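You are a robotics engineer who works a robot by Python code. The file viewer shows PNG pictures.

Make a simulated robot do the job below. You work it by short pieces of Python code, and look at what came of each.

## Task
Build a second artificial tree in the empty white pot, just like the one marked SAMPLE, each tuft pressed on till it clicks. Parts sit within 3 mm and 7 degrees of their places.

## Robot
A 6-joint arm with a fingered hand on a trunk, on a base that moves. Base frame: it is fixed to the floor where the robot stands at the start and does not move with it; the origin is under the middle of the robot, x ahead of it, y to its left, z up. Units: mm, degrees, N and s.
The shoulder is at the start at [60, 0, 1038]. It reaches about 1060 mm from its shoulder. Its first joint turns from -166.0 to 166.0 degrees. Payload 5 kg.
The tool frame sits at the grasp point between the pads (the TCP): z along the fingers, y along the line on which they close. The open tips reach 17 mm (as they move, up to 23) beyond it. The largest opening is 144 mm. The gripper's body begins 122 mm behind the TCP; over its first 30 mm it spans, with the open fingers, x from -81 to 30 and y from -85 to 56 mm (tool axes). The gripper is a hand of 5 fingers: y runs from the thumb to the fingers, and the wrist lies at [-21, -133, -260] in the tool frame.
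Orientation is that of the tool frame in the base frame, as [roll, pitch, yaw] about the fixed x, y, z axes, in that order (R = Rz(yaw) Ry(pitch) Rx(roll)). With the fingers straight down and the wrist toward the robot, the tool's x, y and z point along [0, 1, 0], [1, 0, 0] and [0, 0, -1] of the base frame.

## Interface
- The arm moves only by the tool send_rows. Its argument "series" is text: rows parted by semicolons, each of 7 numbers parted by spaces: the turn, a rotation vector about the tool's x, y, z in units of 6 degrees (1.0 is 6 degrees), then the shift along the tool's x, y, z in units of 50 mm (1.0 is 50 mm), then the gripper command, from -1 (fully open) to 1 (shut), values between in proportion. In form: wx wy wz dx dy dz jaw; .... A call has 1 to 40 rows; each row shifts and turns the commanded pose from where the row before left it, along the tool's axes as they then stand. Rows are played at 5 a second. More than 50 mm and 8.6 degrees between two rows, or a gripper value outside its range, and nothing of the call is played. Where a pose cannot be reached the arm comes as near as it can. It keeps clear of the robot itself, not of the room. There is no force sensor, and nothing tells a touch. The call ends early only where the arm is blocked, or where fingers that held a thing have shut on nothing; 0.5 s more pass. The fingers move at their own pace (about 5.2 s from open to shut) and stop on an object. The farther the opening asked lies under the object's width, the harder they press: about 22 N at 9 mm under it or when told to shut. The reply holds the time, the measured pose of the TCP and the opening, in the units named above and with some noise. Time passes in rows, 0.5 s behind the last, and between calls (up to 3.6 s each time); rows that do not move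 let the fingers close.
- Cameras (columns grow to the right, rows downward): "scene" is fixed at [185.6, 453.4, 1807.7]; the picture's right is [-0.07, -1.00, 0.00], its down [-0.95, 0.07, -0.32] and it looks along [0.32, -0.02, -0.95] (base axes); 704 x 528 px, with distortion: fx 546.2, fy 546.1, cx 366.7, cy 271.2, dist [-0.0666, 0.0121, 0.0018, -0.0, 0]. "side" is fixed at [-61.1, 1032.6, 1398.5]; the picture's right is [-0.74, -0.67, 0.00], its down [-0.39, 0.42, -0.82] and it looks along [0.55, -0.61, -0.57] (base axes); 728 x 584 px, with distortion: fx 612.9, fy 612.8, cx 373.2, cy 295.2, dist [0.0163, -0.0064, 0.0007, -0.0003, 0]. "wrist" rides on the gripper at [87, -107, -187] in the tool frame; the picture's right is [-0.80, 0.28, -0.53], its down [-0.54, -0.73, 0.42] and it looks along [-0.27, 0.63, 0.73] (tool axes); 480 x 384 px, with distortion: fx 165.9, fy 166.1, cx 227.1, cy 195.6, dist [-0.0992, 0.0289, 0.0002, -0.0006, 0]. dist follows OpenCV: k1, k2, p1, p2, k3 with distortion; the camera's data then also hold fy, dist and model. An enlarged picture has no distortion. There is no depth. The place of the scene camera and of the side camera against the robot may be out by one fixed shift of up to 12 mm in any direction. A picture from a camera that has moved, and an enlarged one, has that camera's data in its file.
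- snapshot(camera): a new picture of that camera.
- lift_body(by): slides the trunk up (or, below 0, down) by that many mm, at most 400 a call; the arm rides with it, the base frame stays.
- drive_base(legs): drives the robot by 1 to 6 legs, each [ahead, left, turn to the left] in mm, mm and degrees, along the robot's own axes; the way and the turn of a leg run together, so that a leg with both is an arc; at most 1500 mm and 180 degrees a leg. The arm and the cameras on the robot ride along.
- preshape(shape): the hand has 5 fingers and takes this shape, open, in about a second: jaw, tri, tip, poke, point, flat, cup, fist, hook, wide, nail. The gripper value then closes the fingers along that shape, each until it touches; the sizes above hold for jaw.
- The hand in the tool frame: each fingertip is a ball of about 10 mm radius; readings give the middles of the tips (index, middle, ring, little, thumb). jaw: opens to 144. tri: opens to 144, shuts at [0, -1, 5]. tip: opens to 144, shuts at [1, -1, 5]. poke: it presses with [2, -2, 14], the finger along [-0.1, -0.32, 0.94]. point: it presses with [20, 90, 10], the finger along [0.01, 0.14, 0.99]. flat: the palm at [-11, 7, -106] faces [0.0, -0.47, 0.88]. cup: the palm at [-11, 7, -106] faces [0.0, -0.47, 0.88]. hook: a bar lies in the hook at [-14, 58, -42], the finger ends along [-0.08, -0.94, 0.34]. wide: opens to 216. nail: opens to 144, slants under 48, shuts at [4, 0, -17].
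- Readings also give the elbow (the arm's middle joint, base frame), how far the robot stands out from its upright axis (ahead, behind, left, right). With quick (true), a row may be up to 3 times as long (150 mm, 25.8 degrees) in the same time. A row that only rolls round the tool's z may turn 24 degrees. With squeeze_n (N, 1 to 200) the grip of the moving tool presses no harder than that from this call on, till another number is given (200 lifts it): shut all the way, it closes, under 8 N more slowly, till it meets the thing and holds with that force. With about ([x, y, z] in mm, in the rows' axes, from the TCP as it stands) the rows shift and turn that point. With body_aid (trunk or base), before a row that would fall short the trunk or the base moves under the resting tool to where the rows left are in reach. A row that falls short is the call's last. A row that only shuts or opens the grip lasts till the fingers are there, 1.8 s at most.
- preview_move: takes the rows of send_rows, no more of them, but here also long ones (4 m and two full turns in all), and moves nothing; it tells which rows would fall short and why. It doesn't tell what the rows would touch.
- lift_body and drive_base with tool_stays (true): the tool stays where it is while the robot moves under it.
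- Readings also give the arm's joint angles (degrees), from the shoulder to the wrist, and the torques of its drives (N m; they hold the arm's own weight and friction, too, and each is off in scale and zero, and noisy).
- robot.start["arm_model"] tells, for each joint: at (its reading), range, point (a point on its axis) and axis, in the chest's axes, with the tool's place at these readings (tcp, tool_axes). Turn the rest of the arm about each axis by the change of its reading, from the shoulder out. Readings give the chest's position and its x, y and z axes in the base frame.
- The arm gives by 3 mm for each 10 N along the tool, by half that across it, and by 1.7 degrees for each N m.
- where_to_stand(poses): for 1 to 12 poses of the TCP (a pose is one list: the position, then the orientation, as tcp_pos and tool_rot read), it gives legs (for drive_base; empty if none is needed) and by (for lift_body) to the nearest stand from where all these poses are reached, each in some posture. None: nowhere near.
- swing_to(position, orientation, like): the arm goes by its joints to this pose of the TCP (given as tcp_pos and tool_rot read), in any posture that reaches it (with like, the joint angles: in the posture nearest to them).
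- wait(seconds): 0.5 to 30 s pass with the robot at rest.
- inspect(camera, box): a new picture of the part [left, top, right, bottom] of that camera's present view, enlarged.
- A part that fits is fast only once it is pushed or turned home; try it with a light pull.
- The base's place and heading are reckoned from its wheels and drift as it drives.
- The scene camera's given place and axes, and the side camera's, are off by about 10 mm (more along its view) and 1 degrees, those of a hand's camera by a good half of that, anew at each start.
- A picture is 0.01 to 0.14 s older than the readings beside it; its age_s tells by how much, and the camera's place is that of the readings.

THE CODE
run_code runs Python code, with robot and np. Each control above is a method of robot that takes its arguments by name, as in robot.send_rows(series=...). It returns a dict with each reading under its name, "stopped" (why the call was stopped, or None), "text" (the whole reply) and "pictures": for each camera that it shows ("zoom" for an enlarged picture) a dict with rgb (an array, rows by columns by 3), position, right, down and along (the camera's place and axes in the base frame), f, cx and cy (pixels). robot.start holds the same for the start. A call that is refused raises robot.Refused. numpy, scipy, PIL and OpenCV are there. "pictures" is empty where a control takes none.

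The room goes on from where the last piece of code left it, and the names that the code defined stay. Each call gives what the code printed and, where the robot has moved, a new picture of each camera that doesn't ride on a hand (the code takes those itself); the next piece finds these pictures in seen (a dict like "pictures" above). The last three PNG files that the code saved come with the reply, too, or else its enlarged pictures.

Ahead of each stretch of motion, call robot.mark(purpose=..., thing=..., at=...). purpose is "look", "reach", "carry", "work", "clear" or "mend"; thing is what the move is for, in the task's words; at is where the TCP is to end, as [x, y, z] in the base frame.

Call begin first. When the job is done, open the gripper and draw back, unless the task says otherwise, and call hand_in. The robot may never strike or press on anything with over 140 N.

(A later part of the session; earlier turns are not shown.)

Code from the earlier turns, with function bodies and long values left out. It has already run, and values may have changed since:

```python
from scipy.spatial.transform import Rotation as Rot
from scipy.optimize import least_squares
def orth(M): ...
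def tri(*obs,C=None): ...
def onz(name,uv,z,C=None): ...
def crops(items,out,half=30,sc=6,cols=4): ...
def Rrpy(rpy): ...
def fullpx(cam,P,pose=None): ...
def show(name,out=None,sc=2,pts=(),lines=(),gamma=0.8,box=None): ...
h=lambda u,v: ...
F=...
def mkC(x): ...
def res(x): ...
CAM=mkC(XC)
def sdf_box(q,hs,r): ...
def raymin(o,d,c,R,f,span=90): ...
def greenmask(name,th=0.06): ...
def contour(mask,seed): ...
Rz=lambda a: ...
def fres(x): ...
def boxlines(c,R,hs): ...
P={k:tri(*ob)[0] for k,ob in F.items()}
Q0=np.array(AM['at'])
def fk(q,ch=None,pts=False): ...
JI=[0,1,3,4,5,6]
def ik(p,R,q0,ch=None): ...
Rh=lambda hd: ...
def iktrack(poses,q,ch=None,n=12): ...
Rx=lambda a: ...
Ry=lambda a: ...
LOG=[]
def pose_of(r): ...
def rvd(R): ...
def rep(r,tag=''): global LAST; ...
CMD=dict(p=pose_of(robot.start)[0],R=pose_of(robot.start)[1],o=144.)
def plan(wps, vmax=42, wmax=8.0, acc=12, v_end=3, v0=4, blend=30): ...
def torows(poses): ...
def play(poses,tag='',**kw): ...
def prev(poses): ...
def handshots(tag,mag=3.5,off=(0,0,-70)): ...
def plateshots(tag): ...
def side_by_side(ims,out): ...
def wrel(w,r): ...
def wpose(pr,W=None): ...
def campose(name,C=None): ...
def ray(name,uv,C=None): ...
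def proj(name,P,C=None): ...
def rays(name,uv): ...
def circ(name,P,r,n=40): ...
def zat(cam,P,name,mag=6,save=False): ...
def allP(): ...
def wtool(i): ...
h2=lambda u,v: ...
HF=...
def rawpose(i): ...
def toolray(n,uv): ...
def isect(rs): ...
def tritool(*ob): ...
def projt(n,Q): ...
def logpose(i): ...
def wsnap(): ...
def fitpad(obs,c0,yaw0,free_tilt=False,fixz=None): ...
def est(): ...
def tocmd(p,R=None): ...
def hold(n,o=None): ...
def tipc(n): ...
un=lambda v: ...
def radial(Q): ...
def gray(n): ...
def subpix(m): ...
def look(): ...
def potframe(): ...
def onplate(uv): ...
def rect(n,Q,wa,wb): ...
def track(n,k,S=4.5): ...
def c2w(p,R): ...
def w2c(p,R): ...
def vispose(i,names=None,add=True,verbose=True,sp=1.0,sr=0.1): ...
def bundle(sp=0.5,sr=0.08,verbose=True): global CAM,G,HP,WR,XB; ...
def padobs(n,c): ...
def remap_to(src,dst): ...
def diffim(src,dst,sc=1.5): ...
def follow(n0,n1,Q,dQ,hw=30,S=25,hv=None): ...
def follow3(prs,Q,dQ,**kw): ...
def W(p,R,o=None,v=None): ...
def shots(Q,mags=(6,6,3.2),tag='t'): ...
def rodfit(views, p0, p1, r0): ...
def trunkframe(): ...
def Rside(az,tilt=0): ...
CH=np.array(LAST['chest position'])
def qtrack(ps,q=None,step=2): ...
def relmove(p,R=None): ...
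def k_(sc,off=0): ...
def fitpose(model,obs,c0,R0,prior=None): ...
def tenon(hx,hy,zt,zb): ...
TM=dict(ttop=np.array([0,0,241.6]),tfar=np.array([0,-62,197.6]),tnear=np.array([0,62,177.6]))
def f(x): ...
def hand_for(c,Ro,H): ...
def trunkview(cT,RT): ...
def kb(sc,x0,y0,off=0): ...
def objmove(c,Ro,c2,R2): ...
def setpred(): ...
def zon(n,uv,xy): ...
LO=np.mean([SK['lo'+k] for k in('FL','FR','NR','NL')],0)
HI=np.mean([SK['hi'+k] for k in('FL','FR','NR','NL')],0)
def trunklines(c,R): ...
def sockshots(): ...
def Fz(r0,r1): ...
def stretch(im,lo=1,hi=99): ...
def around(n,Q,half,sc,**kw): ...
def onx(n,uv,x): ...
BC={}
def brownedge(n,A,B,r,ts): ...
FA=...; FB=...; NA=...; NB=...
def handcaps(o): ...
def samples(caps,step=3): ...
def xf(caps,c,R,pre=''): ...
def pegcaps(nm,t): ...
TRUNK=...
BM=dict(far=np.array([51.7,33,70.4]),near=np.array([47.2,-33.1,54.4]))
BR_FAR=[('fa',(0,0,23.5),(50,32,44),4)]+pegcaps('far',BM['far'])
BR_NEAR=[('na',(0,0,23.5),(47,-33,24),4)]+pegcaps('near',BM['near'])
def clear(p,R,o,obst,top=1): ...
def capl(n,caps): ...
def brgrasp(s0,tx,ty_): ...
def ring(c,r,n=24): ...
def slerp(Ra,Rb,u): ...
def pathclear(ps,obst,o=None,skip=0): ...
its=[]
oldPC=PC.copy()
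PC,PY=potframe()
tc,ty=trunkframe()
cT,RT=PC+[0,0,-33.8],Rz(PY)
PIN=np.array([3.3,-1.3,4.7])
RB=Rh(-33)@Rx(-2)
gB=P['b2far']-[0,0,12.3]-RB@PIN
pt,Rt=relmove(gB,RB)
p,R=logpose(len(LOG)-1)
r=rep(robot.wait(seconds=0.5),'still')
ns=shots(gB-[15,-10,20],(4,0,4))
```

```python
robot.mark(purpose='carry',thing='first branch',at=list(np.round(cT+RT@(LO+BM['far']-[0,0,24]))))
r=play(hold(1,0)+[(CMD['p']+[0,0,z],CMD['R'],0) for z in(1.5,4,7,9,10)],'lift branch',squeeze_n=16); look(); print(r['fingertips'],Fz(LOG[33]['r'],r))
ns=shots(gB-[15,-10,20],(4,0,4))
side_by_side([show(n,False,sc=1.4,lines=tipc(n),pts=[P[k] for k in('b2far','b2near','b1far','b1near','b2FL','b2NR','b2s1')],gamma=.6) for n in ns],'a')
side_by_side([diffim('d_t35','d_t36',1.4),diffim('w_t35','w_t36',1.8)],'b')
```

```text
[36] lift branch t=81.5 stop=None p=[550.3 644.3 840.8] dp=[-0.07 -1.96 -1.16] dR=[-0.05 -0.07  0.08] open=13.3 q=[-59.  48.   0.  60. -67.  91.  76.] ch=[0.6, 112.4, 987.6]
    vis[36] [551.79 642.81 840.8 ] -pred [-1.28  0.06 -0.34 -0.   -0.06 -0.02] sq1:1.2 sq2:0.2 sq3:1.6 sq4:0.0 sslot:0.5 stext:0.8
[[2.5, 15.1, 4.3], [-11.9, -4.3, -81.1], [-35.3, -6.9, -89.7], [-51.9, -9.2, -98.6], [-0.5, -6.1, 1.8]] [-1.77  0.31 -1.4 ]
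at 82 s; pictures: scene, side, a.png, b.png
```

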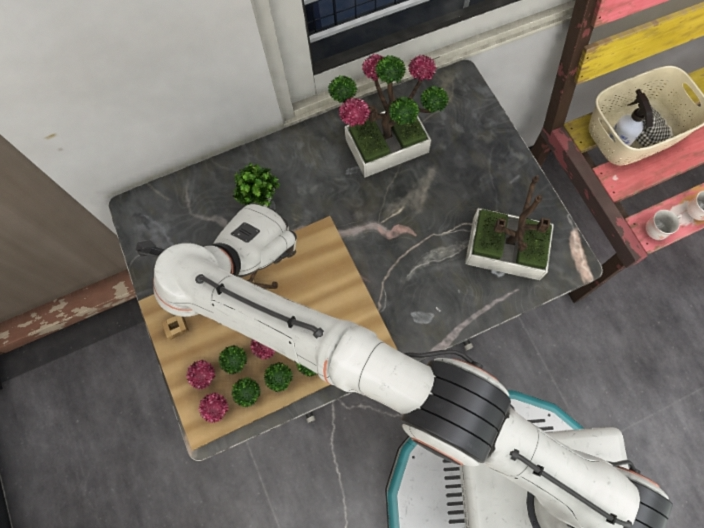

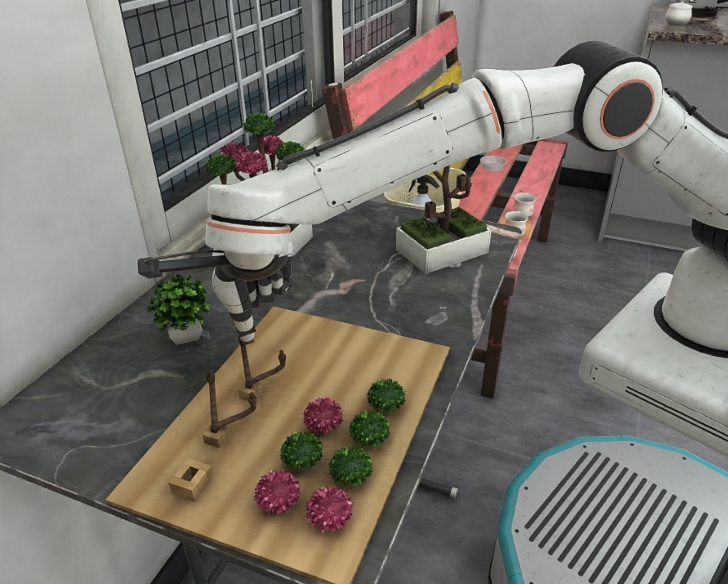

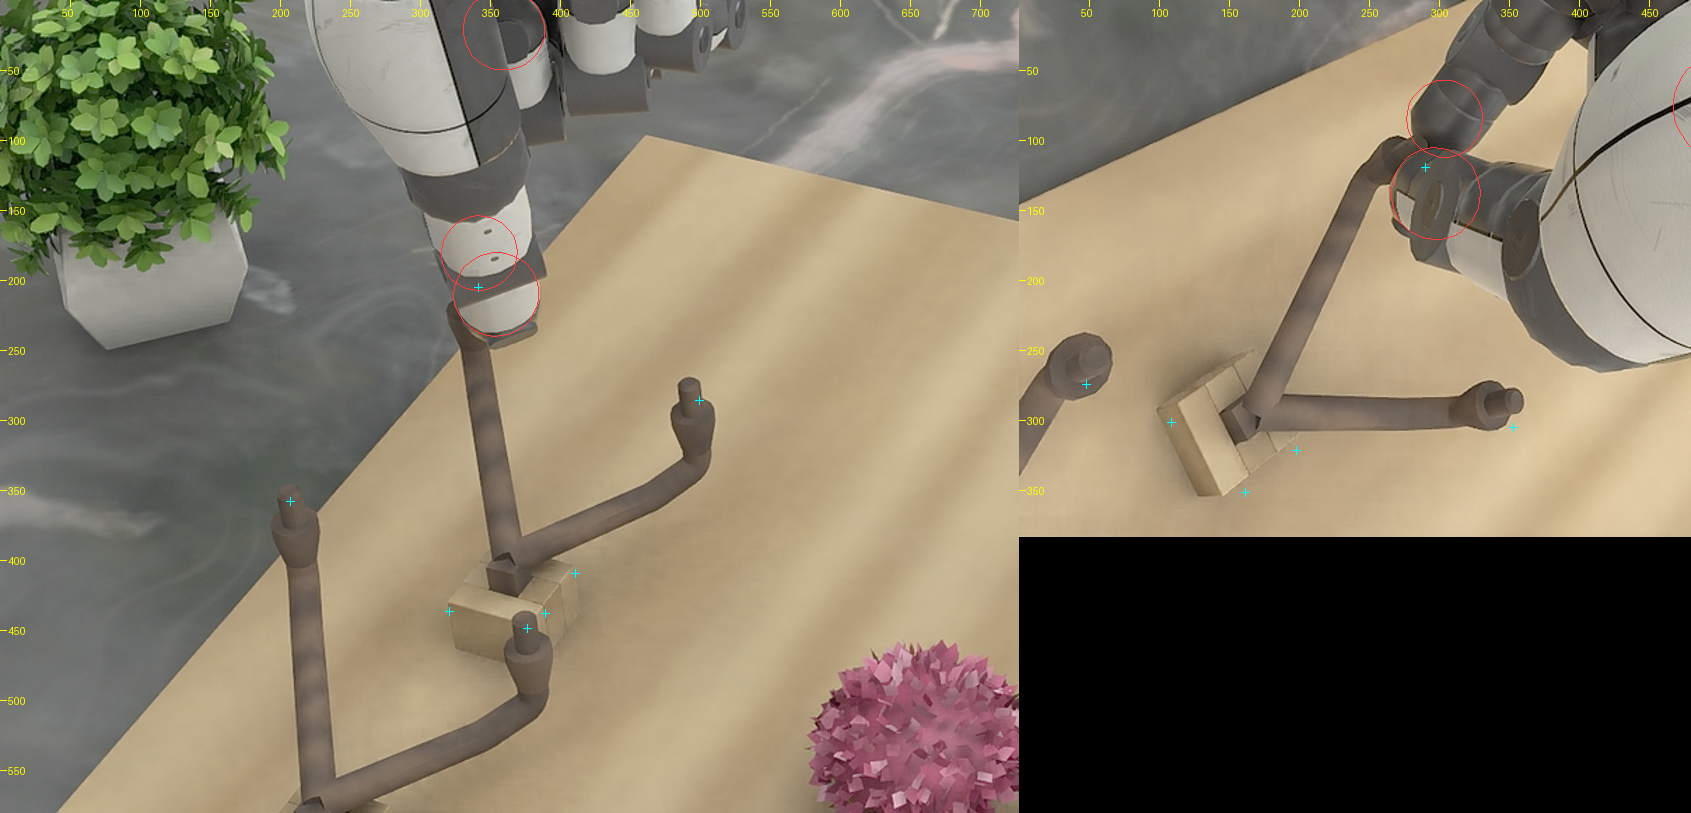

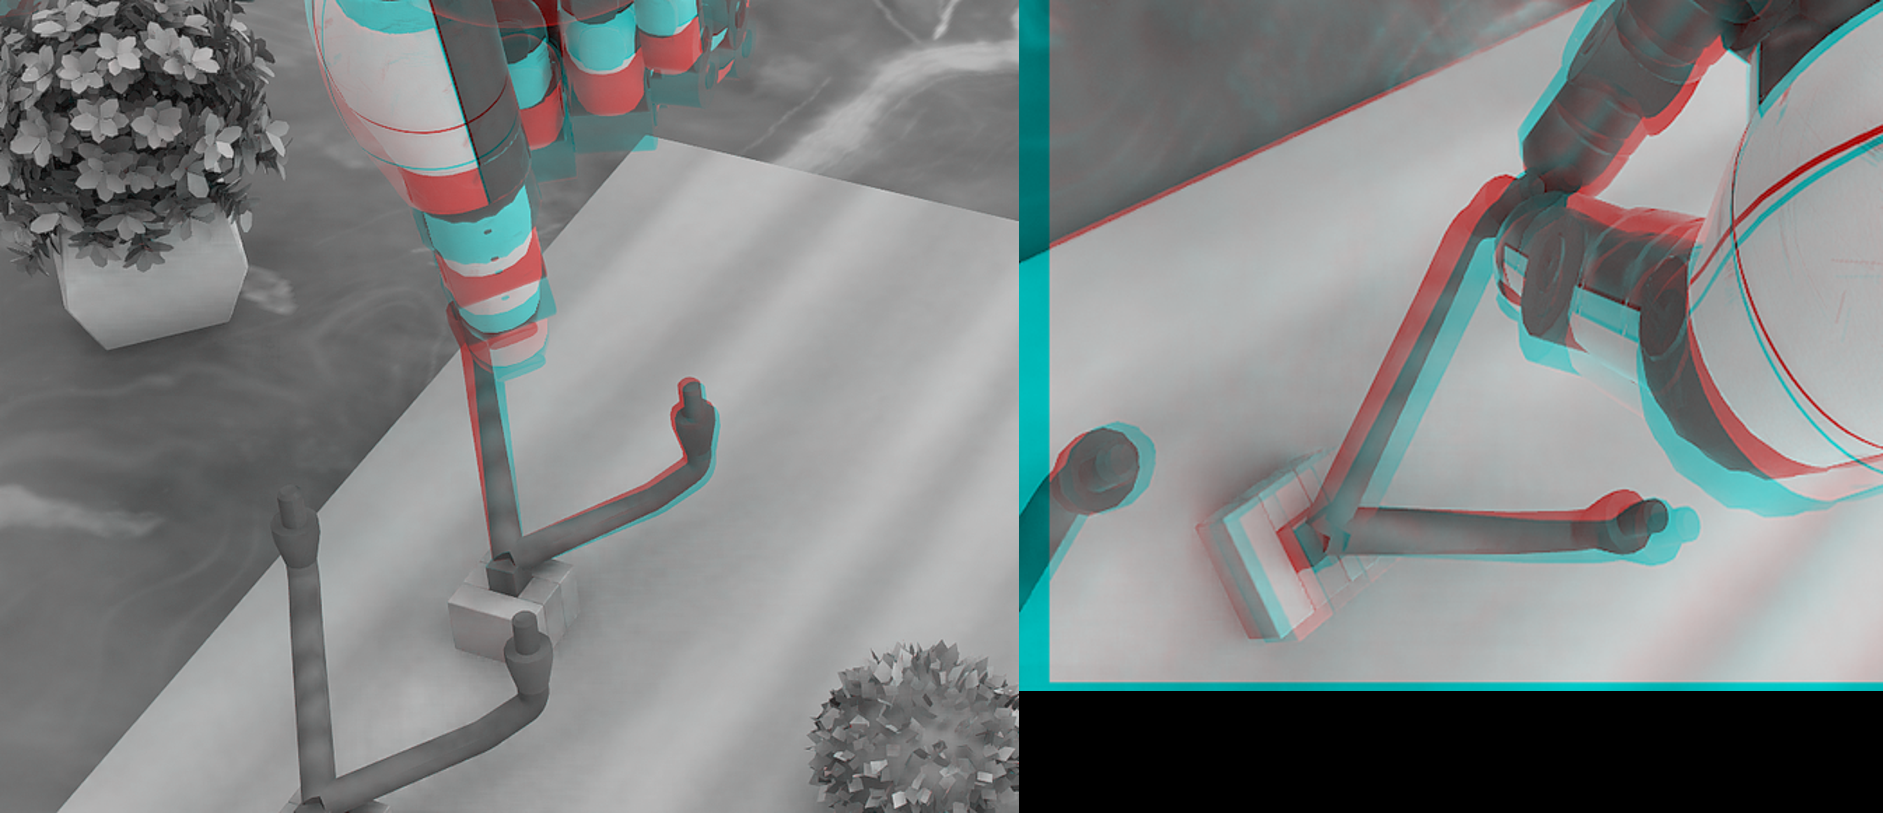

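```python
FD=un(FB-FA); FAZ=np.degrees(np.arctan2(FD[1],FD[0])); FSL=np.degrees(np.arcsin(FD[2])); print(FAZ,FSL)
def fargrasp(s0,tx,ty_=None):
    R=Rh(90+FAZ)@Ry(-FSL if ty_ is None else ty_)@Rx(tx); return FA+FD*s0-R@[0,-1.2,4.8],R
qs=np.array([-55,25,0,100,-10,30,0.])
for s0,ty_ in((33,-FSL),(38,-FSL),(38,-12)):
  for tx in(-35,-25,-15,0,15,30,45):
    p,R=fargrasp(s0,tx,ty_); out=[s0,round(ty_),tx,'own',clear(p,R,16,xf(BR_NEAR,np.zeros(3),np.eye(3)))]
    for S_,y,mid in((LO,0,[([520,420,980],Rh(-10)),([560,330,980],Rh(-100))]),(HI,180,[])):
        cb,Rb=cT+RT@(S_-[0,0,16]),Rz(PY+y); q,e=iktrack(mid+[(cb+Rb@p,Rb@R)],qs,CH,n=8)[-1]
        out+=[clear(cb+Rb@p,Rb@R,10,xf(TRUNK,cT,RT)),np.round(q[JI]) if y==0 else '',round(e)]
    print(*out)
```

```text
33.6201575732112 18.995749151539236
33 -19 -35 own (-12.9, 'th1', 'nearcol') (12.1, 'idx1', 't2') [-12.  71.  17. -73. 170.  86.] 300 (13.3, 'idx1', 'topcol')  0
33 -19 -25 own (-11.7, 'th1', 'nearpeg') (6.9, 'idx2', 't2') [ -11.   68.   22. -100.  190.   60.] 240 (7.8, 'idx2', 'topcol')  0
33 -19 -15 own (-3.8, 'th1', 'nearpeg') (-4.4, 'idx2', 'topcol') [ -9.  52.  51. -67. 167.  91.] 78 (5.0, 'idx2', 'toppeg')  0
33 -19 0 own (6.9, 'th1', 'nearpeg') (-12.4, 'palm0', 'toppeg') [ -8.  38.  70. -49. 146. 106.] 0 (11.2, 'idx2', 'topcol')  0
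33 -19 15 own (11.0, 'th0', 'na') (-1.6, 'palm0', 'toppeg') [ -6.  25.  87. -26. 115. 124.] 0 (7.0, 'idx1', 'farpeg')  0
33 -19 30 own (13.2, 'th0', 'na') (-15.8, 'idx2', 'nearcol') [ -4.  13. 103. -10.  92. 132.] 0 (-7.8, 'idx2', 'farpeg')  0
33 -19 45 own (14.0, 'idx0', 'na') (-6.8, 'idx2', 'na') [ -2.   3. 117.   5.  70. 135.] 0 (-11.8, 'idx2', 'farcol')  0
38 -19 -35 own (-8.3, 'th1', 'nearcol') (16.1, 'idx1', 't2') [-13.  71.  16. -76. 171.  83.] 303 (17.3, 'idx1', 'topcol')  0
38 -19 -25 own (-7.9, 'th1', 'nearpeg') (11.5, 'idx2', 't2') [ -12.   68.   23. -100.  191.   59.] 238 (12.4, 'idx2', 'topcol')  0
38 -19 -15 own (-1.8, 'th1', 'nearpeg') (-0.7, 'idx2', 'topcol') [-10.  52.  51. -81. 177.  77.] 87 (9.9, 'idx2', 'toppeg')  0
38 -19 0 own (8.1, 'th1', 'nearpeg') (-7.5, 'palm0', 'toppeg') [ -8.  38.  70. -49. 146. 106.] 0 (15.3, 'idx2', 'topcol')  0
38 -19 15 own (15.5, 'th0', 'na') (1.1, 'palm0', 'toppeg') [ -6.  25.  87. -26. 116. 125.] 0 (8.1, 'idx1', 'farpeg')  0
38 -19 30 own (17.5, 'th0', 'na') (-14.0, 'idx2', 'nearcol') [ -4.  13. 103. -10.  92. 133.] 0 (-5.1, 'idx2', 'farpeg')  0
38 -19 45 own (18.0, 'idx0', 'na') (-3.4, 'idx2', 'na') [ -2.   2. 118.   5.  70. 135.] 0 (-7.2, 'idx2', 'farcol')  0
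38 -12 -35 own (-6.8, 'th1', 'nearcol') (20.9, 'idx0', 'lo') [-14.  72.  15. -81. 172.  86.] 300 (20.9, 'idx0', 'hi')  0
38 -12 -25 own (-5.4, 'th1', 'nearpeg') (19.6, 'idx2', 'topcol') [ -13.   67.   25. -104.  191.   63.] 225 (19.8, 'idx0', 'hi')  0
38 -12 -15 own (0.2, 'th1', 'nearpeg') (10.9, 'idx2', 'topcol') [-12.  51.  52. -86. 182.  80.] 77 (18.6, 'idx0', 'hi')  0
38 -12 0 own (9.6, 'th1', 'nearpeg') (7.7, 'palm0', 'toppeg') [-11.  37.  71. -50. 143. 114.] 0 (16.6, 'idx0', 'hi')  0
38 -12 15 own (16.1, 'th0', 'na') (3.5, 'idx2', 'nearcol') [ -9.  23.  88. -29. 113. 132.] 0 (10.9, 'idx1', 'farpeg')  0
38 -12 30 own (16.5, 'idx0', 'na') (-9.0, 'idx2', 'nearcol') [ -8.  11. 103. -15.  89. 140.] 0 (-1.2, 'idx2', 'farpeg')  0
38 -12 45 own (16.0, 'idx0', 'na') (-1.9, 'idx2', 'na2') [ -7.   1. 118.  -2.  66. 144.] 0 (-5.2, 'idx2', 'farcol')  0
at 82 s; pictures: none, as the robot has not moved
```

```python
for s0,tx,ty_ in((40,-12,-2),(42,-12,-2),(42,-5,-4),(42,-12,-5)):
    p,R=brgrasp(s0,tx,ty_); own=xf(BR_FAR,np.zeros(3),np.eye(3))
    print(s0,tx,ty_,'own',clear(p,R,3,own),[clear(p+[0,0,z],R,17,own)[0] for z in(0,10,20,30,40)],'nearcol',[clear(p+[0,0,z],R,17,xf(BR_NEAR[1:],np.zeros(3),np.eye(3)))[0] for z in(0,10,20,30)])
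    cb,Rb=cT+RT@(LO-[0,0,16]),Rz(PY); print('    ',clear(cb+Rb@p,Rb@R,3,xf(TRUNK,cT,RT)),clear(cb+Rb@p,Rb@R,17,xf(TRUNK,cT,RT)))
    for dch in([0,0,0],[0,0,100],[0,0,180],[0,-110,0],[0,-110,50]):
        print('       ',dch,[(np.round(q[JI]),round(e)) for q,e in iktrack([(BC['b2']+Rz(ty-180)@p,Rz(ty-180)@R),([540,400,1060],Rh(50)),(cb+Rb@p+[0,0,25],Rb@R),(cb+Rb@p,Rb@R)],Q0,CH+dch)[::3]])
```

```text
40 -12 -2 own (5.5, 'idx0', 'fa') [2.6, 4.8, 8.5, 14.9, 22.6] nearcol [5.6, 2.4, 3.6, 6.8]
     (4.7, 'th2', 'farcol') (3.7, 'th2', 'farcol')
        [0, 0, 0] [(array([-66.,  41.,  85., -78.,  72.,  91.]), 0), (array([   3.,   42.,   68.,  -10.,  129., -181.]), 0)]
        [0, 0, 100] [(array([-66.,  50.,  85., -81.,  67., 102.]), 0), (array([   3.,   49.,   72.,   -3.,  116., -179.]), 0)]
        [0, 0, 180] [(array([-66.,  59.,  81., -84.,  64., 109.]), 0), (array([   3.,   56.,   72.,    1.,  108., -179.]), 0)]
        [0, -110, 0] [(array([-70.,  59.,  53., -77.,  85.,  76.]), 0), (array([  -7.,   43.,   67.,    0.,  120., -169.]), 0)]
        [0, -110, 50] [(array([-70.,  62.,  54., -77.,  82.,  81.]), 0), (array([  -7.,   46.,   70.,    3.,  114., -169.]), 0)]
42 -12 -2 own (7.2, 'idx0', 'fa') [4.3, 6.6, 10.0, 16.0, 22.9] nearcol [5.1, 1.9, 3.2, 6.4]
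     (6.6, 'th2', 'farcol') (5.6, 'th2', 'farcol')
        [0, 0, 0] [(array([-66.,  40.,  86., -78.,  72.,  91.]), 0), (array([   3.,   42.,   68.,  -10.,  129., -181.]), 0)]
        [0, 0, 100] [(array([-66.,  50.,  85., -81.,  66., 102.]), 0), (array([   3.,   49.,   72.,   -3.,  116., -179.]), 0)]
        [0, 0, 180] [(array([-66.,  59.,  82., -84.,  64., 110.]), 0), (array([   3.,   56.,   71.,    1.,  108., -179.]), 0)]
        [0, -110, 0] [(array([-70.,  58.,  54., -77.,  85.,  76.]), 0), (array([  -7.,   43.,   67.,    0.,  121., -168.]), 0)]
        [0, -110, 50] [(array([-70.,  62.,  54., -77.,  82.,  81.]), 0), (array([  -7.,   46.,   69.,    3.,  115., -169.]), 0)]
42 -5 -4 own (4.2, 'idx1', 'fa') [0.8, 5.3, 8.6, 14.1, 18.5] nearcol [6.4, 2.4, 2.9, 6.1]
     (9.4, 'th2', 'farcol') (7.6, 'th2', 'farcol')
        [0, 0, 0] [(array([-64.,  41.,  81., -69.,  72.,  81.]), 0), (array([   1.,   37.,   74.,   -6.,  117., -175.]), 0)]
        [0, 0, 100] [(array([-64.,  50.,  82., -71.,  65.,  92.]), 0), (array([   1.,   43.,   79.,    0.,  105., -175.]), 0)]
        [0, 0, 180] [(array([-64.,  59.,  79., -74.,  61.,  99.]), 0), (array([   1.,   50.,   79.,    4.,   96., -175.]), 0)]
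        [0, -110, 0] [(array([-68.,  60.,  47., -70.,  88.,  66.]), 0), (array([  -8.,   38.,   72.,    1.,  111., -164.]), 0)]
        [0, -110, 50] [(array([-68.,  64.,  48., -69.,  84.,  71.]), 0), (array([  -8.,   40.,   75.,    4.,  104., -164.]), 0)]
42 -12 -5 own (6.3, 'idx1', 'fa') [3.4, 6.2, 9.6, 15.5, 22.5] nearcol [4.9, 1.9, 3.5, 6.6]
     (3.2, 'th2', 'farcol') (2.2, 'th2', 'farcol')
        [0, 0, 0] [(array([-66.,  42.,  83., -78.,  75.,  87.]), 0), (array([   3.,   41.,   71.,   -7.,  126., -182.]), 0)]
        [0, 0, 100] [(array([-66.,  51.,  82., -80.,  70.,  97.]), 0), (array([   3.,   47.,   74.,   -0.,  114., -181.]), 0)]
        [0, 0, 180] [(array([-66.,  60.,  79., -82.,  66., 104.]), 0), (array([   3.,   54.,   74.,    3.,  106., -181.]), 0)]
        [0, -110, 0] [(array([-70.,  61.,  49., -78.,  89.,  70.]), 0), (array([  -6.,   41.,   70.,    3.,  117., -170.]), 0)]
        [0, -110, 50] [(array([-70.,  65.,  49., -78.,  86.,  75.]), 0), (array([  -6.,   44.,   72.,    6.,  112., -170.]), 0)]
at 82 s; pictures: none, as the robot has not moved
```

```python
def visible(Q,cam_pos,caps):
    A,ra,na=samples(caps); d=un(cam_pos-Q); t=np.clip((A-Q)@d,0,np.linalg.norm(cam_pos-Q)-45); D=np.linalg.norm(A-Q-t[:,None]*d,axis=1)-ra; return round(float(D.min()))
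for s0,ty_,tx in((36,-10,4),(36,-10,8),(36,-7,0),(36,-7,4),(36,-7,8),(36,-4,4),(39,-8,5)):
    p,R=fargrasp(s0,tx,ty_); out=[s0,round(ty_),tx,'own',clear(p,R,16,xf(BR_NEAR,np.zeros(3),np.eye(3))),min(clear(p+[0,0,z],R,18,xf(BR_FAR[1:]+BR_NEAR,np.zeros(3),np.eye(3))) for z in range(0,50,5))]
    cb,Rb=cT+RT@(LO-[0,0,16]),Rz(PY); q,e=iktrack([([520,420,980],Rh(-10)),([560,330,980],Rh(-100)),(cb+Rb@p,Rb@R)],qs,CH,n=8)[-1]
    out+=[[clear(cb+Rb@p+[0,0,z],Rb@R,16,xf(TRUNK,cT,RT)) for z in(0,20)],np.round(q[JI]),round(e)]
    ph_,Rh_=cb+Rb@p+[0,0,20],Rb@R; PP=fk(q,CH,True)[2]; caps=xf(handcaps(3),ph_,Rh_)+[('fore',PP[4],PP[5],45)]
    out+=['vis',[[visible(Q,cp,caps) for cp in(CAM['side'][0],CAM['scene'][0],wpose((ph_,Rh_))[0])] for Q in(cb+[0,0,18],cb+Rb@BM['near']+[0,0,20],cb+Rb@BM['far']+[0,0,20])]]
    print(*out)
```

```text
36 -10 4 own (11.8, 'th1', 'nearpeg') (7.9, 'mid0', 'farcol') [(11.0, 'palm0', 'toppeg'), (19.2, 'idx1', 'nearpeg')] [-11.  33.  76. -44. 133. 122.] 0 vis [[3, -8, 28], [11, -11, 19], [14, -6, -8]]
36 -10 8 own (13.4, 'th0', 'na') (7.6, 'mid0', 'farcol') [(7.5, 'idx1', 'nearcol'), (15.4, 'idx1', 'nearpeg')] [-11.  29.  80. -38. 125. 127.] 0 vis [[3, -8, 28], [13, -8, 21], [14, -7, -9]]
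36 -7 0 own (9.7, 'th1', 'nearpeg') (8.1, 'mid0', 'farcol') [(16.5, 'palm0', 'toppeg'), (23.7, 'idx1', 'nearpeg')] [-13.  36.  72. -52. 141. 118.] 0 vis [[4, -9, 29], [8, -14, 17], [10, -6, -6]]
36 -7 4 own (12.4, 'th1', 'nearpeg') (7.9, 'mid0', 'farcol') [(12.9, 'idx1', 'nearpeg'), (20.2, 'idx1', 'nearpeg')] [-12.  32.  76. -45. 132. 125.] 0 vis [[3, -8, 28], [10, -16, 19], [10, -6, -7]]
36 -7 8 own (13.6, 'th0', 'na') (7.7, 'mid0', 'farcol') [(8.7, 'idx1', 'nearcol'), (16.5, 'idx1', 'nearpeg')] [-12.  29.  81. -40. 124. 130.] 0 vis [[2, -5, 27], [12, -16, 21], [10, -5, -8]]
36 -4 4 own (13.1, 'th1', 'nearpeg') (8.0, 'mid0', 'farcol') [(14.0, 'idx1', 'nearpeg'), (21.3, 'idx1', 'nearpeg')] [-14.  32.  76. -47. 132. 127.] 0 vis [[2, -7, 27], [9, -9, 20], [6, -9, -7]]
39 -8 5 own (14.3, 'th1', 'nearpeg') (6.3, 'mid0', 'farcol') [(12.8, 'idx1', 'nearcol'), (20.3, 'idx1', 'nearpeg')] [-12.  32.  77. -43. 131. 125.] 0 vis [[3, -6, 30], [10, -18, 21], [11, -7, -7]]
at 82 s; pictures: none, as the robot has not moved
```

```python
pg,Rg=fargrasp(36,2,-8); c2=BC['b2']+[4,-2,0]; R2=Rz(ty-180+2)
robot.mark(purpose='mend',thing='first branch',at=list(np.round(c2+R2@pg)))
Rgw=R2@Rg; gw=c2+R2@pg
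r=play(plan([(CMD['p']+[0,0,30],None,40),W(gw+[0,0,90],slerp(RB,Rgw,.35),60)],vmax=30,wmax=7,acc=8,v0=3,v_end=5,blend=12),'off peg')
r=rep(robot.preshape(shape='tri'),'tri'); print(r['fingertips']); CMD['o']=r['opening']
ps=plan([W(gw+[0,0,62],Rgw,20)],vmax=18,wmax=4,acc=4,v0=4,v_end=1.5)
r=play(ps,'over arm'); look(); print(r['fingertips'])
ns=shots(c2+R2@[25,0,35],(5.5,0,3.5))
side_by_side([show(n,False,sc=1.5,lines=tipc(n),pts=[c2+R2@BM[k] for k in BM],gamma=.6) for n in ns],'a')
```

```text
[37] off peg t=83.7 stop=None p=[535.  664.  894.5] dp=[ 1.44 -1.63 -3.78] dR=[-0.34 -0.06  0.17] open=59.2 q=[-59.  36.   0.  73. -61.  70.  58.] ch=[0.6, 112.3, 987.6]
[38] tri t=84.6 stop=None p=[534.9 663.9 894.5] dp=[ 1.34 -1.73 -3.78] dR=[-0.14  0.04  0.06] open=132.7 q=[-59.  36.   0.  73. -61.  70.  58.] ch=[0.6, 112.3, 987.6]
[[12.8, 79.7, 4.6], [-14.0, 71.1, 6.3], [-35.0, -10.1, -78.8], [-52.5, -12.0, -87.3], [-0.2, -82.0, 2.6]]
[39] over arm t=89.0 stop=None p=[533.2 662.8 868.4] dp=[-0.34 -2.87 -1.88] dR=[-0.07 -0.05  0.07] open=20.7 q=[-49.  31.   0.  84. -11.  34. -18.] ch=[0.7, 112.1, 987.7]
    vis[39] [534.78 663.32 867.79] -pred [-1.43  1.13 -1.64  0.   -0.03  0.01] sq1:1.5 sq2:0.7 sq3:0.3 sq4:0.3 sslot:0.2 stext:0.3 dq1:2.2 dq2:0.6 dq3:0.3 dslot:0.4 dtext:0.4 dx1:1.5 dr1:4.3 dr2:2.8
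[[12.7, 20.1, 5.4], [-11.6, 19.8, 4.9], [-35.0, -10.1, -78.8], [-51.7, -11.7, -87.0], [0.0, -21.1, 4.3]]
at 89 s; pictures: scene, side, a.png
```

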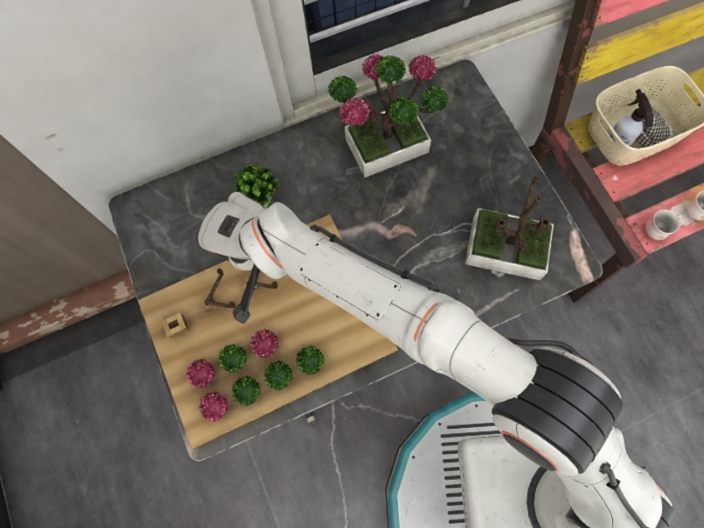

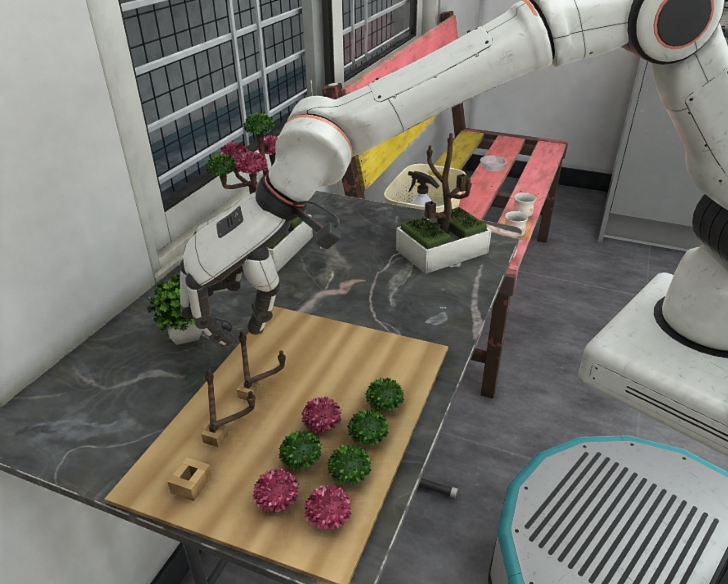

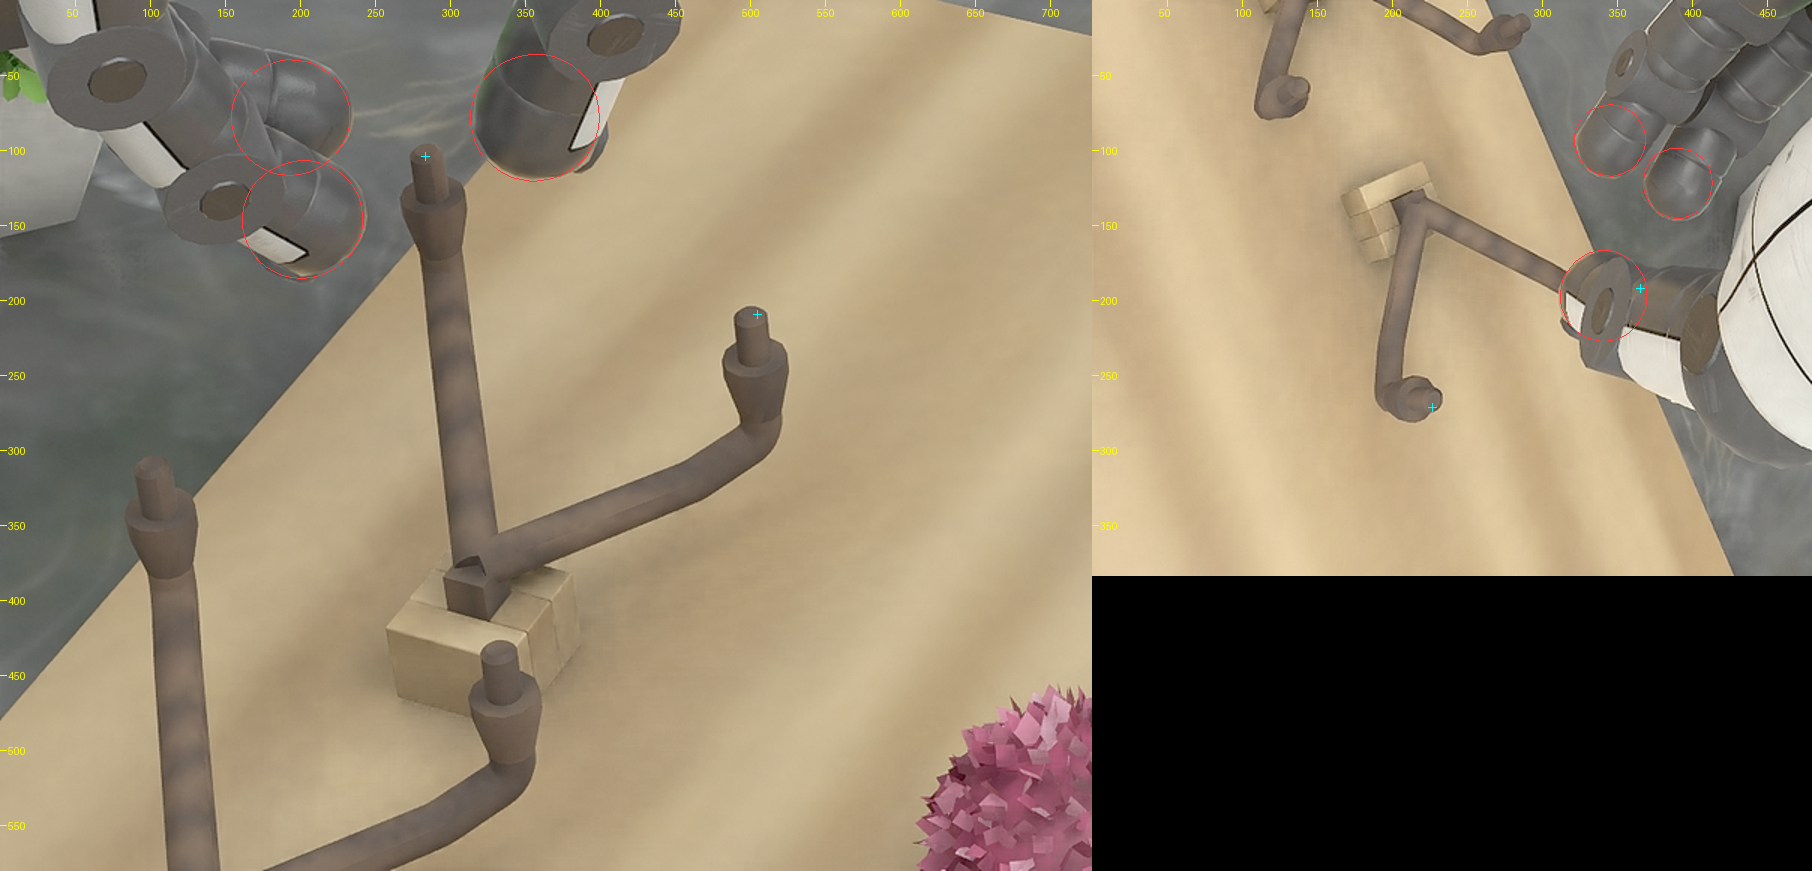

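```python
BM.update({t+n:np.array([sx*3.55,sy*4.0,z]) for t,z in(('t',24.05),('b',1.5)) for n,sx,sy in(('FL',-1,1),('NL',-1,-1),('NR',1,-1),('FR',1,1))})
RODS={'far':(FA,FB,3.94),'near':(NA,NB,3.95)}
def fitbranch(obs,edges,c0,R0,verbose=True):
    def get(x): return c0+x[:3],Rot.from_rotvec(np.radians(x[3:6])).as_matrix()@R0
    def f(x):
        c,R=get(x); r=[proj(n,c+R@BM[k])-uv for k,n,uv in obs]
        for k,n,uv in edges:
            A,B,rr=RODS[k];A=c+R@A;u=un(R@(B-RODS[k][0]));o,d=rays(n,uv);nn=np.cross(d,u);nn/=np.linalg.norm(nn,axis=1)[:,None];r.append((np.abs(nn@(o-A))-rr)*1.5)
        return np.concatenate(r+[x[3:]*.05])
    s=least_squares(f,np.zeros(6),loss='soft_l1'); s=least_squares(f,s.x,loss='cauchy',f_scale=1.5); n=2*len(obs)
    if verbose: print('  res',' '.join('%s:%.1f'%(o[1][0]+o[0],e) for o,e in zip(obs,np.linalg.norm(s.fun[:n].reshape(-1,2),axis=1))),'edge',np.median(np.abs(s.fun[n:])).round(2),'sd',np.sqrt(np.diag(np.linalg.inv(s.jac.T@s.jac))))
    return get(s.x)
def edges(c,R,spec): return [(k,)+brownedge(n,c+R@RODS[k][0],c+R@RODS[k][1],3.95,np.linspace(t0,t1,6)) for k,n,t0,t1 in spec]
def brlines(c,R): return boxlines(c+R@[0,0,12.75],R,np.array([3.55,4,11.3]))+[[c+R@RODS[k][0],c+R@RODS[k][1]] for k in RODS]+[ring(BM[k]+[0,0,z],r_)@R.T+c for k in('far','near') for z,r_ in((0,2),(-10,6))]
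a=k_(1.5);b=k_(1.5,1092)
obs=[('far','d_t39',a(426,153)),('near','d_t39',a(751,314)),('tFL','d_t39',a(443,573)),('tNL','d_t39',a(483,586)),('near','w_t39',b(1435,398)),('tNL','w_t39',b(1397,200))]
c2,R2=fitbranch(obs,[],c2,R2)
c2,R2=fitbranch(obs,edges(c2,R2,[('far','d_t39',.3,.8),('near','d_t39',.4,.8),('far','w_t39',.3,.75),('near','w_t39',.4,.8)]),c2,R2); print(c2-BC['b2'],rvd(R2@Rz(ty-180).T))
zat('scene',c2+R2@BM['near'],'s_t39',6)
side_by_side([around(n,c2+R2@[28,-5,35],(170,170),1.8,lines=brlines(c2,R2),gamma=.6) for n in('d_t39','w_t39','s_t39')],'a')
```

```text
res dfar:0.5 dnear:0.5 dtFL:2.1 dtNL:0.3 wnear:2.8 wtNL:3.8 edge 0.07 sd [1.34 1.12 1.3  1.18 0.83 0.88]
  res dfar:0.4 dnear:0.6 dtFL:2.1 dtNL:0.3 wnear:2.5 wtNL:3.7 edge 0.12 sd [0.42 0.38 0.4  0.7  0.53 0.42]
[ 4.64 -0.46  1.3 ] [0.64 1.52 0.03]
at 89 s; pictures: a.png
```

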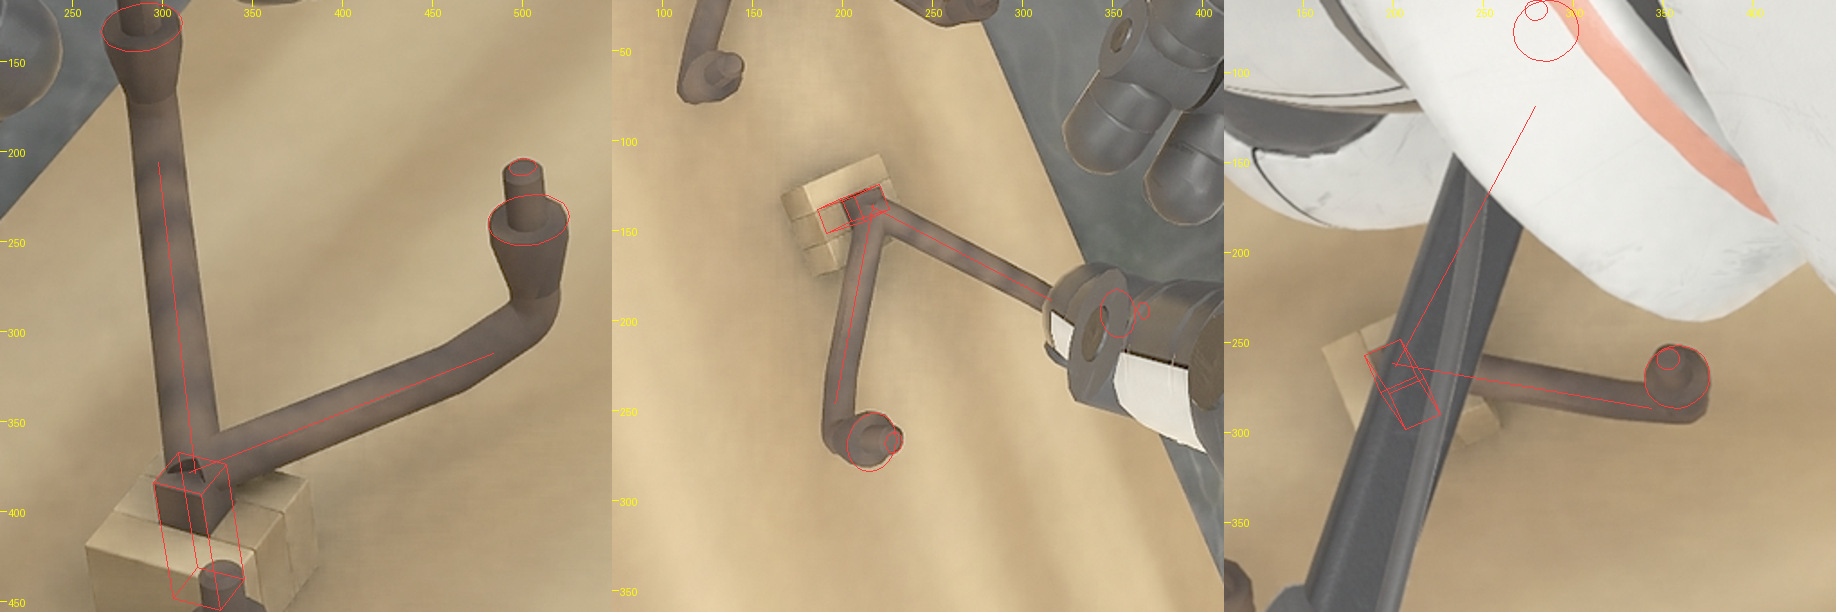

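```python
u,v=np.round(proj('s_t39',c2+R2@[28,-5,35])).astype(int); cS=kb(1.8,u-170,v-170,1224)
obs=obs[:5]+[('near','s_t39',cS(1668,358))]
c2,R2=fitbranch(obs,edges(c2,R2,[('far','d_t39',.3,.8),('near','d_t39',.4,.8),('far','w_t39',.3,.75),('near','w_t39',.4,.8),('near','s_t39',.45,.8)]),c2,R2); print(c2-BC['b2'],rvd(R2@Rz(ty-180).T))
gw=c2+R2@pg-[0,0,.3]; Rgw=Rz(ty-180)@Rg
pt,Rt=relmove(gw,Rgw)
r=play(plan([(pt+[0,0,45],Rt,20),(pt,Rt,20)],vmax=12,wmax=2,acc=3,v0=3,v_end=1.2,blend=6),'at arm'); look(); print(r['fingertips'])
ns=shots(c2+R2@[25,0,35],(5.5,0,4.5))
side_by_side([show(n,False,sc=1.5,lines=tipc(n)+brlines(c2,R2),gamma=.6) for n in ns],'a')
p,R=logpose(len(LOG)-1); print([R.T@(c2+R2@(FA+FD*s_)-p) for s_ in(24,36,48)])
```

```text
res dfar:0.7 dnear:0.7 dtFL:2.1 dtNL:0.4 wnear:2.6 snear:0.7 edge 0.18 sd [0.35 0.32 0.36 0.5  0.49 0.33]
[ 5.28 -0.76  0.83] [ 0.42  1.18 -0.03]
[40] at arm t=90.8 stop=None p=[536.7 661.3 808.9] dp=[ 0.32 -3.24 -0.81] dR=[-0.31  0.08  0.14] open=20.7 q=[-49.  35.   0.  87. -13.  27. -12.] ch=[0.8, 112.2, 987.6]
    vis[40] [538.16 660.8  808.69] -pred [-0.95 -0.19 -0.17  0.01  0.04  0.11] sq1:1.3 sq2:0.6 sq3:0.3 sq4:0.3 sslot:0.3 stext:0.3 dq1:2.1 dq2:0.9 dq3:0.3 dslot:0.3 dtext:0.2 dx1:1.1 dr2:2.3
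[[12.7, 20.1, 5.4], [-11.6, 19.8, 4.9], [-35.0, -10.1, -78.8], [-51.7, -11.7, -87.0], [0.0, -21.1, 4.3]]
[array([13.21, -0.28,  7.81]), array([ 1.38, -0.36,  5.76]), array([-10.44,  -0.44,   3.71])]
at 91 s; pictures: scene, side, a.png
```

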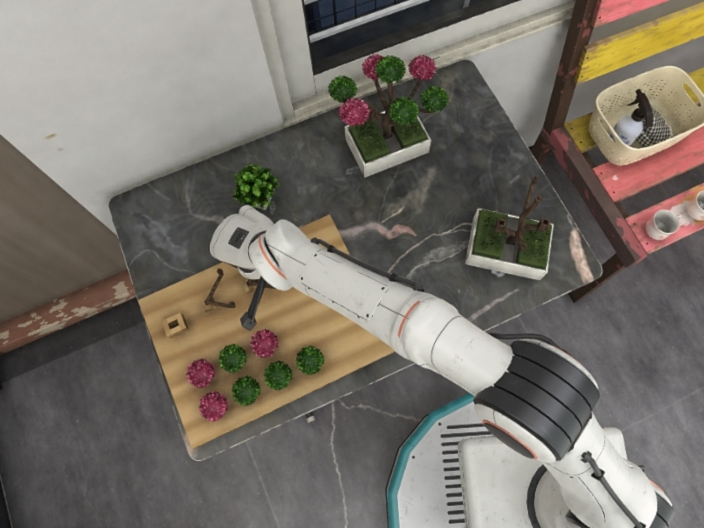

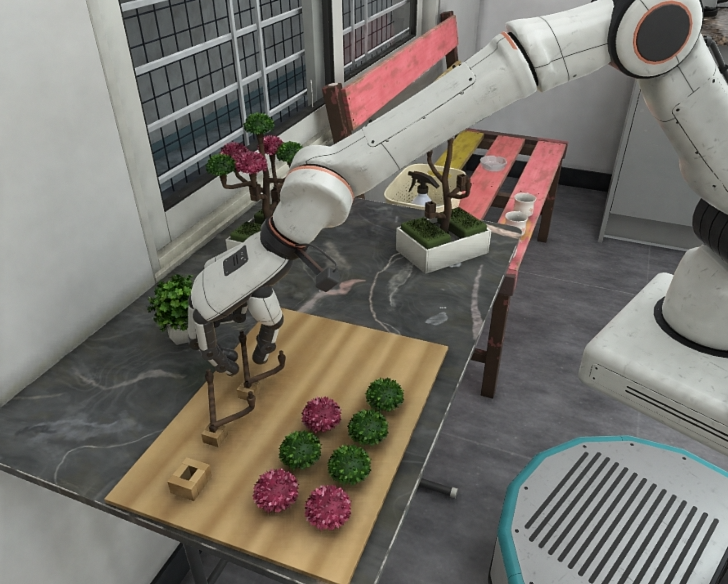

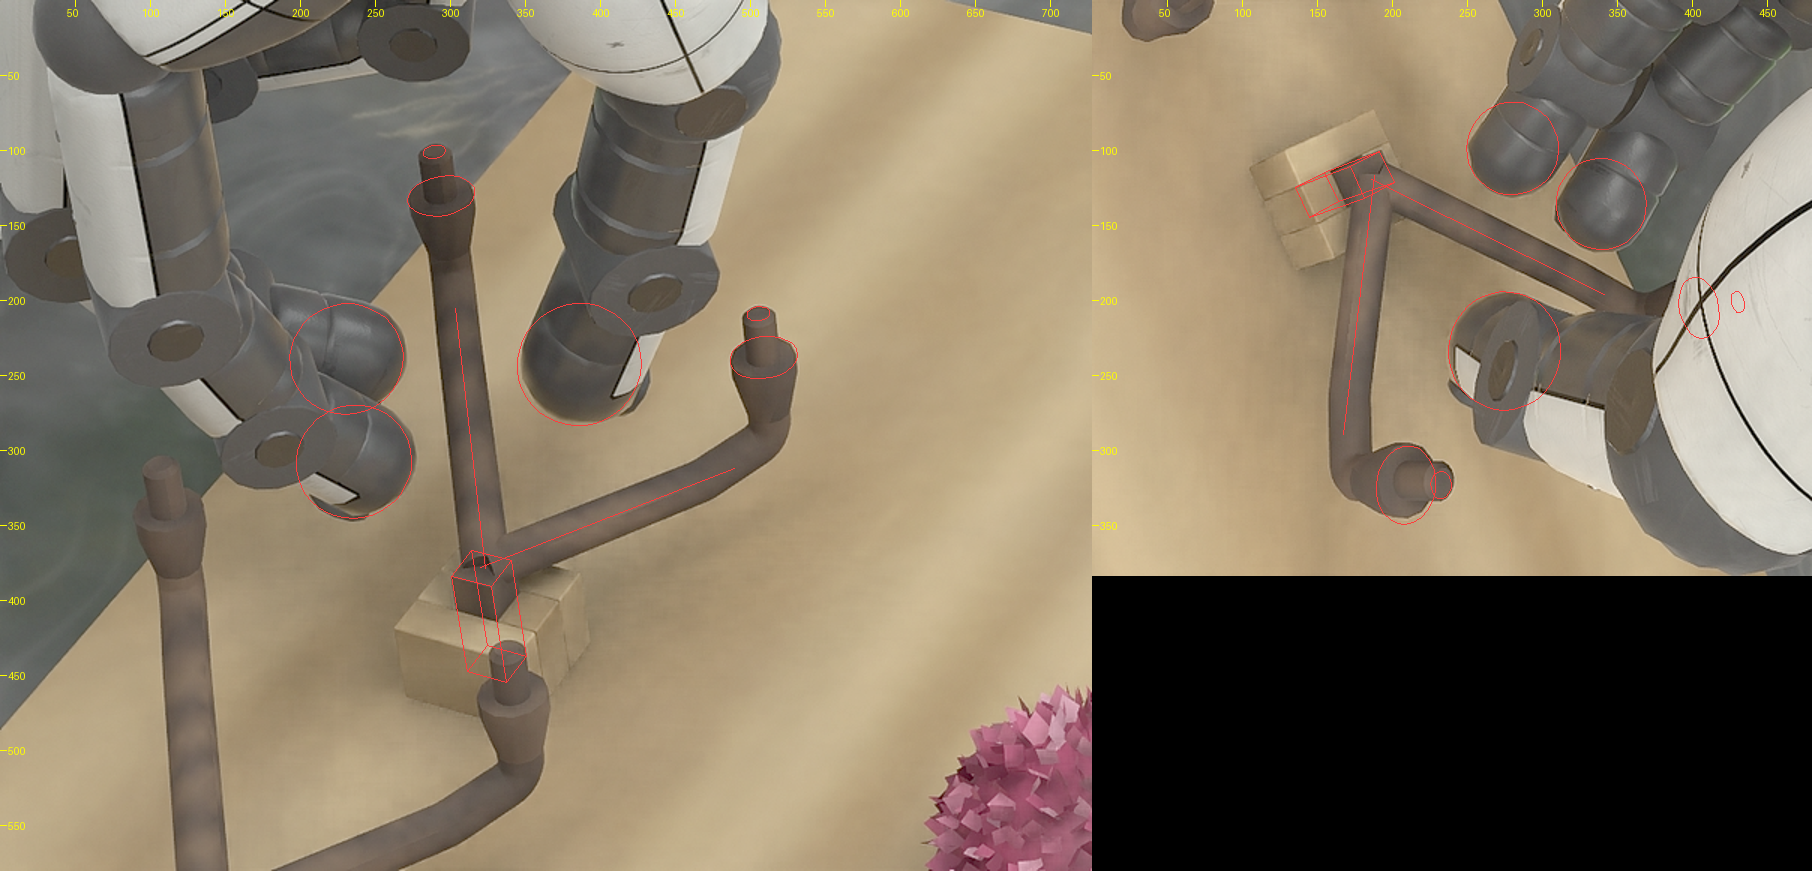

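```python
pn=CMD['p']+CMD['R']@[1.2,0.7,1.0]
r=play([(pn,CMD['R'],20),(pn,CMD['R'],0),(pn,CMD['R'],0)],'grip arm',squeeze_n=12); look(); print(r['fingertips'])
ns=shots(c2+R2@[25,0,35],(5.5,0,4.5))
side_by_side([show(n,False,sc=1.5,lines=tipc(n)+brlines(c2,R2),gamma=.6) for n in ns],'a')
```

```text
[41] grip arm t=92.7 stop=None p=[536.4 662.3 808.2] dp=[ 0.52 -3.38 -0.33] dR=[-0.31  0.08  0.14] open=4.0 q=[-49.  35.   0.  87. -13.  27. -12.] ch=[0.7, 112.2, 987.6]
    vis[41] [538.41 661.84 806.96] -pred [-0.2  -0.28 -0.72  0.01  0.04  0.11] sq1:1.6 sq2:0.7 sq3:0.6 sq4:0.6 sslot:0.1 stext:0.1 dq1:2.2 dq2:0.8 dq3:0.2 dq4:2.2 dslot:0.3 dtext:0.3 dx1:1.1 dr2:2.4
[[11.9, 11.6, 5.0], [-11.9, 10.1, 5.1], [-35.3, -9.8, -87.7], [-50.2, -9.9, -95.9], [-0.1, -14.6, 3.9]]
at 93 s; pictures: scene, side, a.png
```

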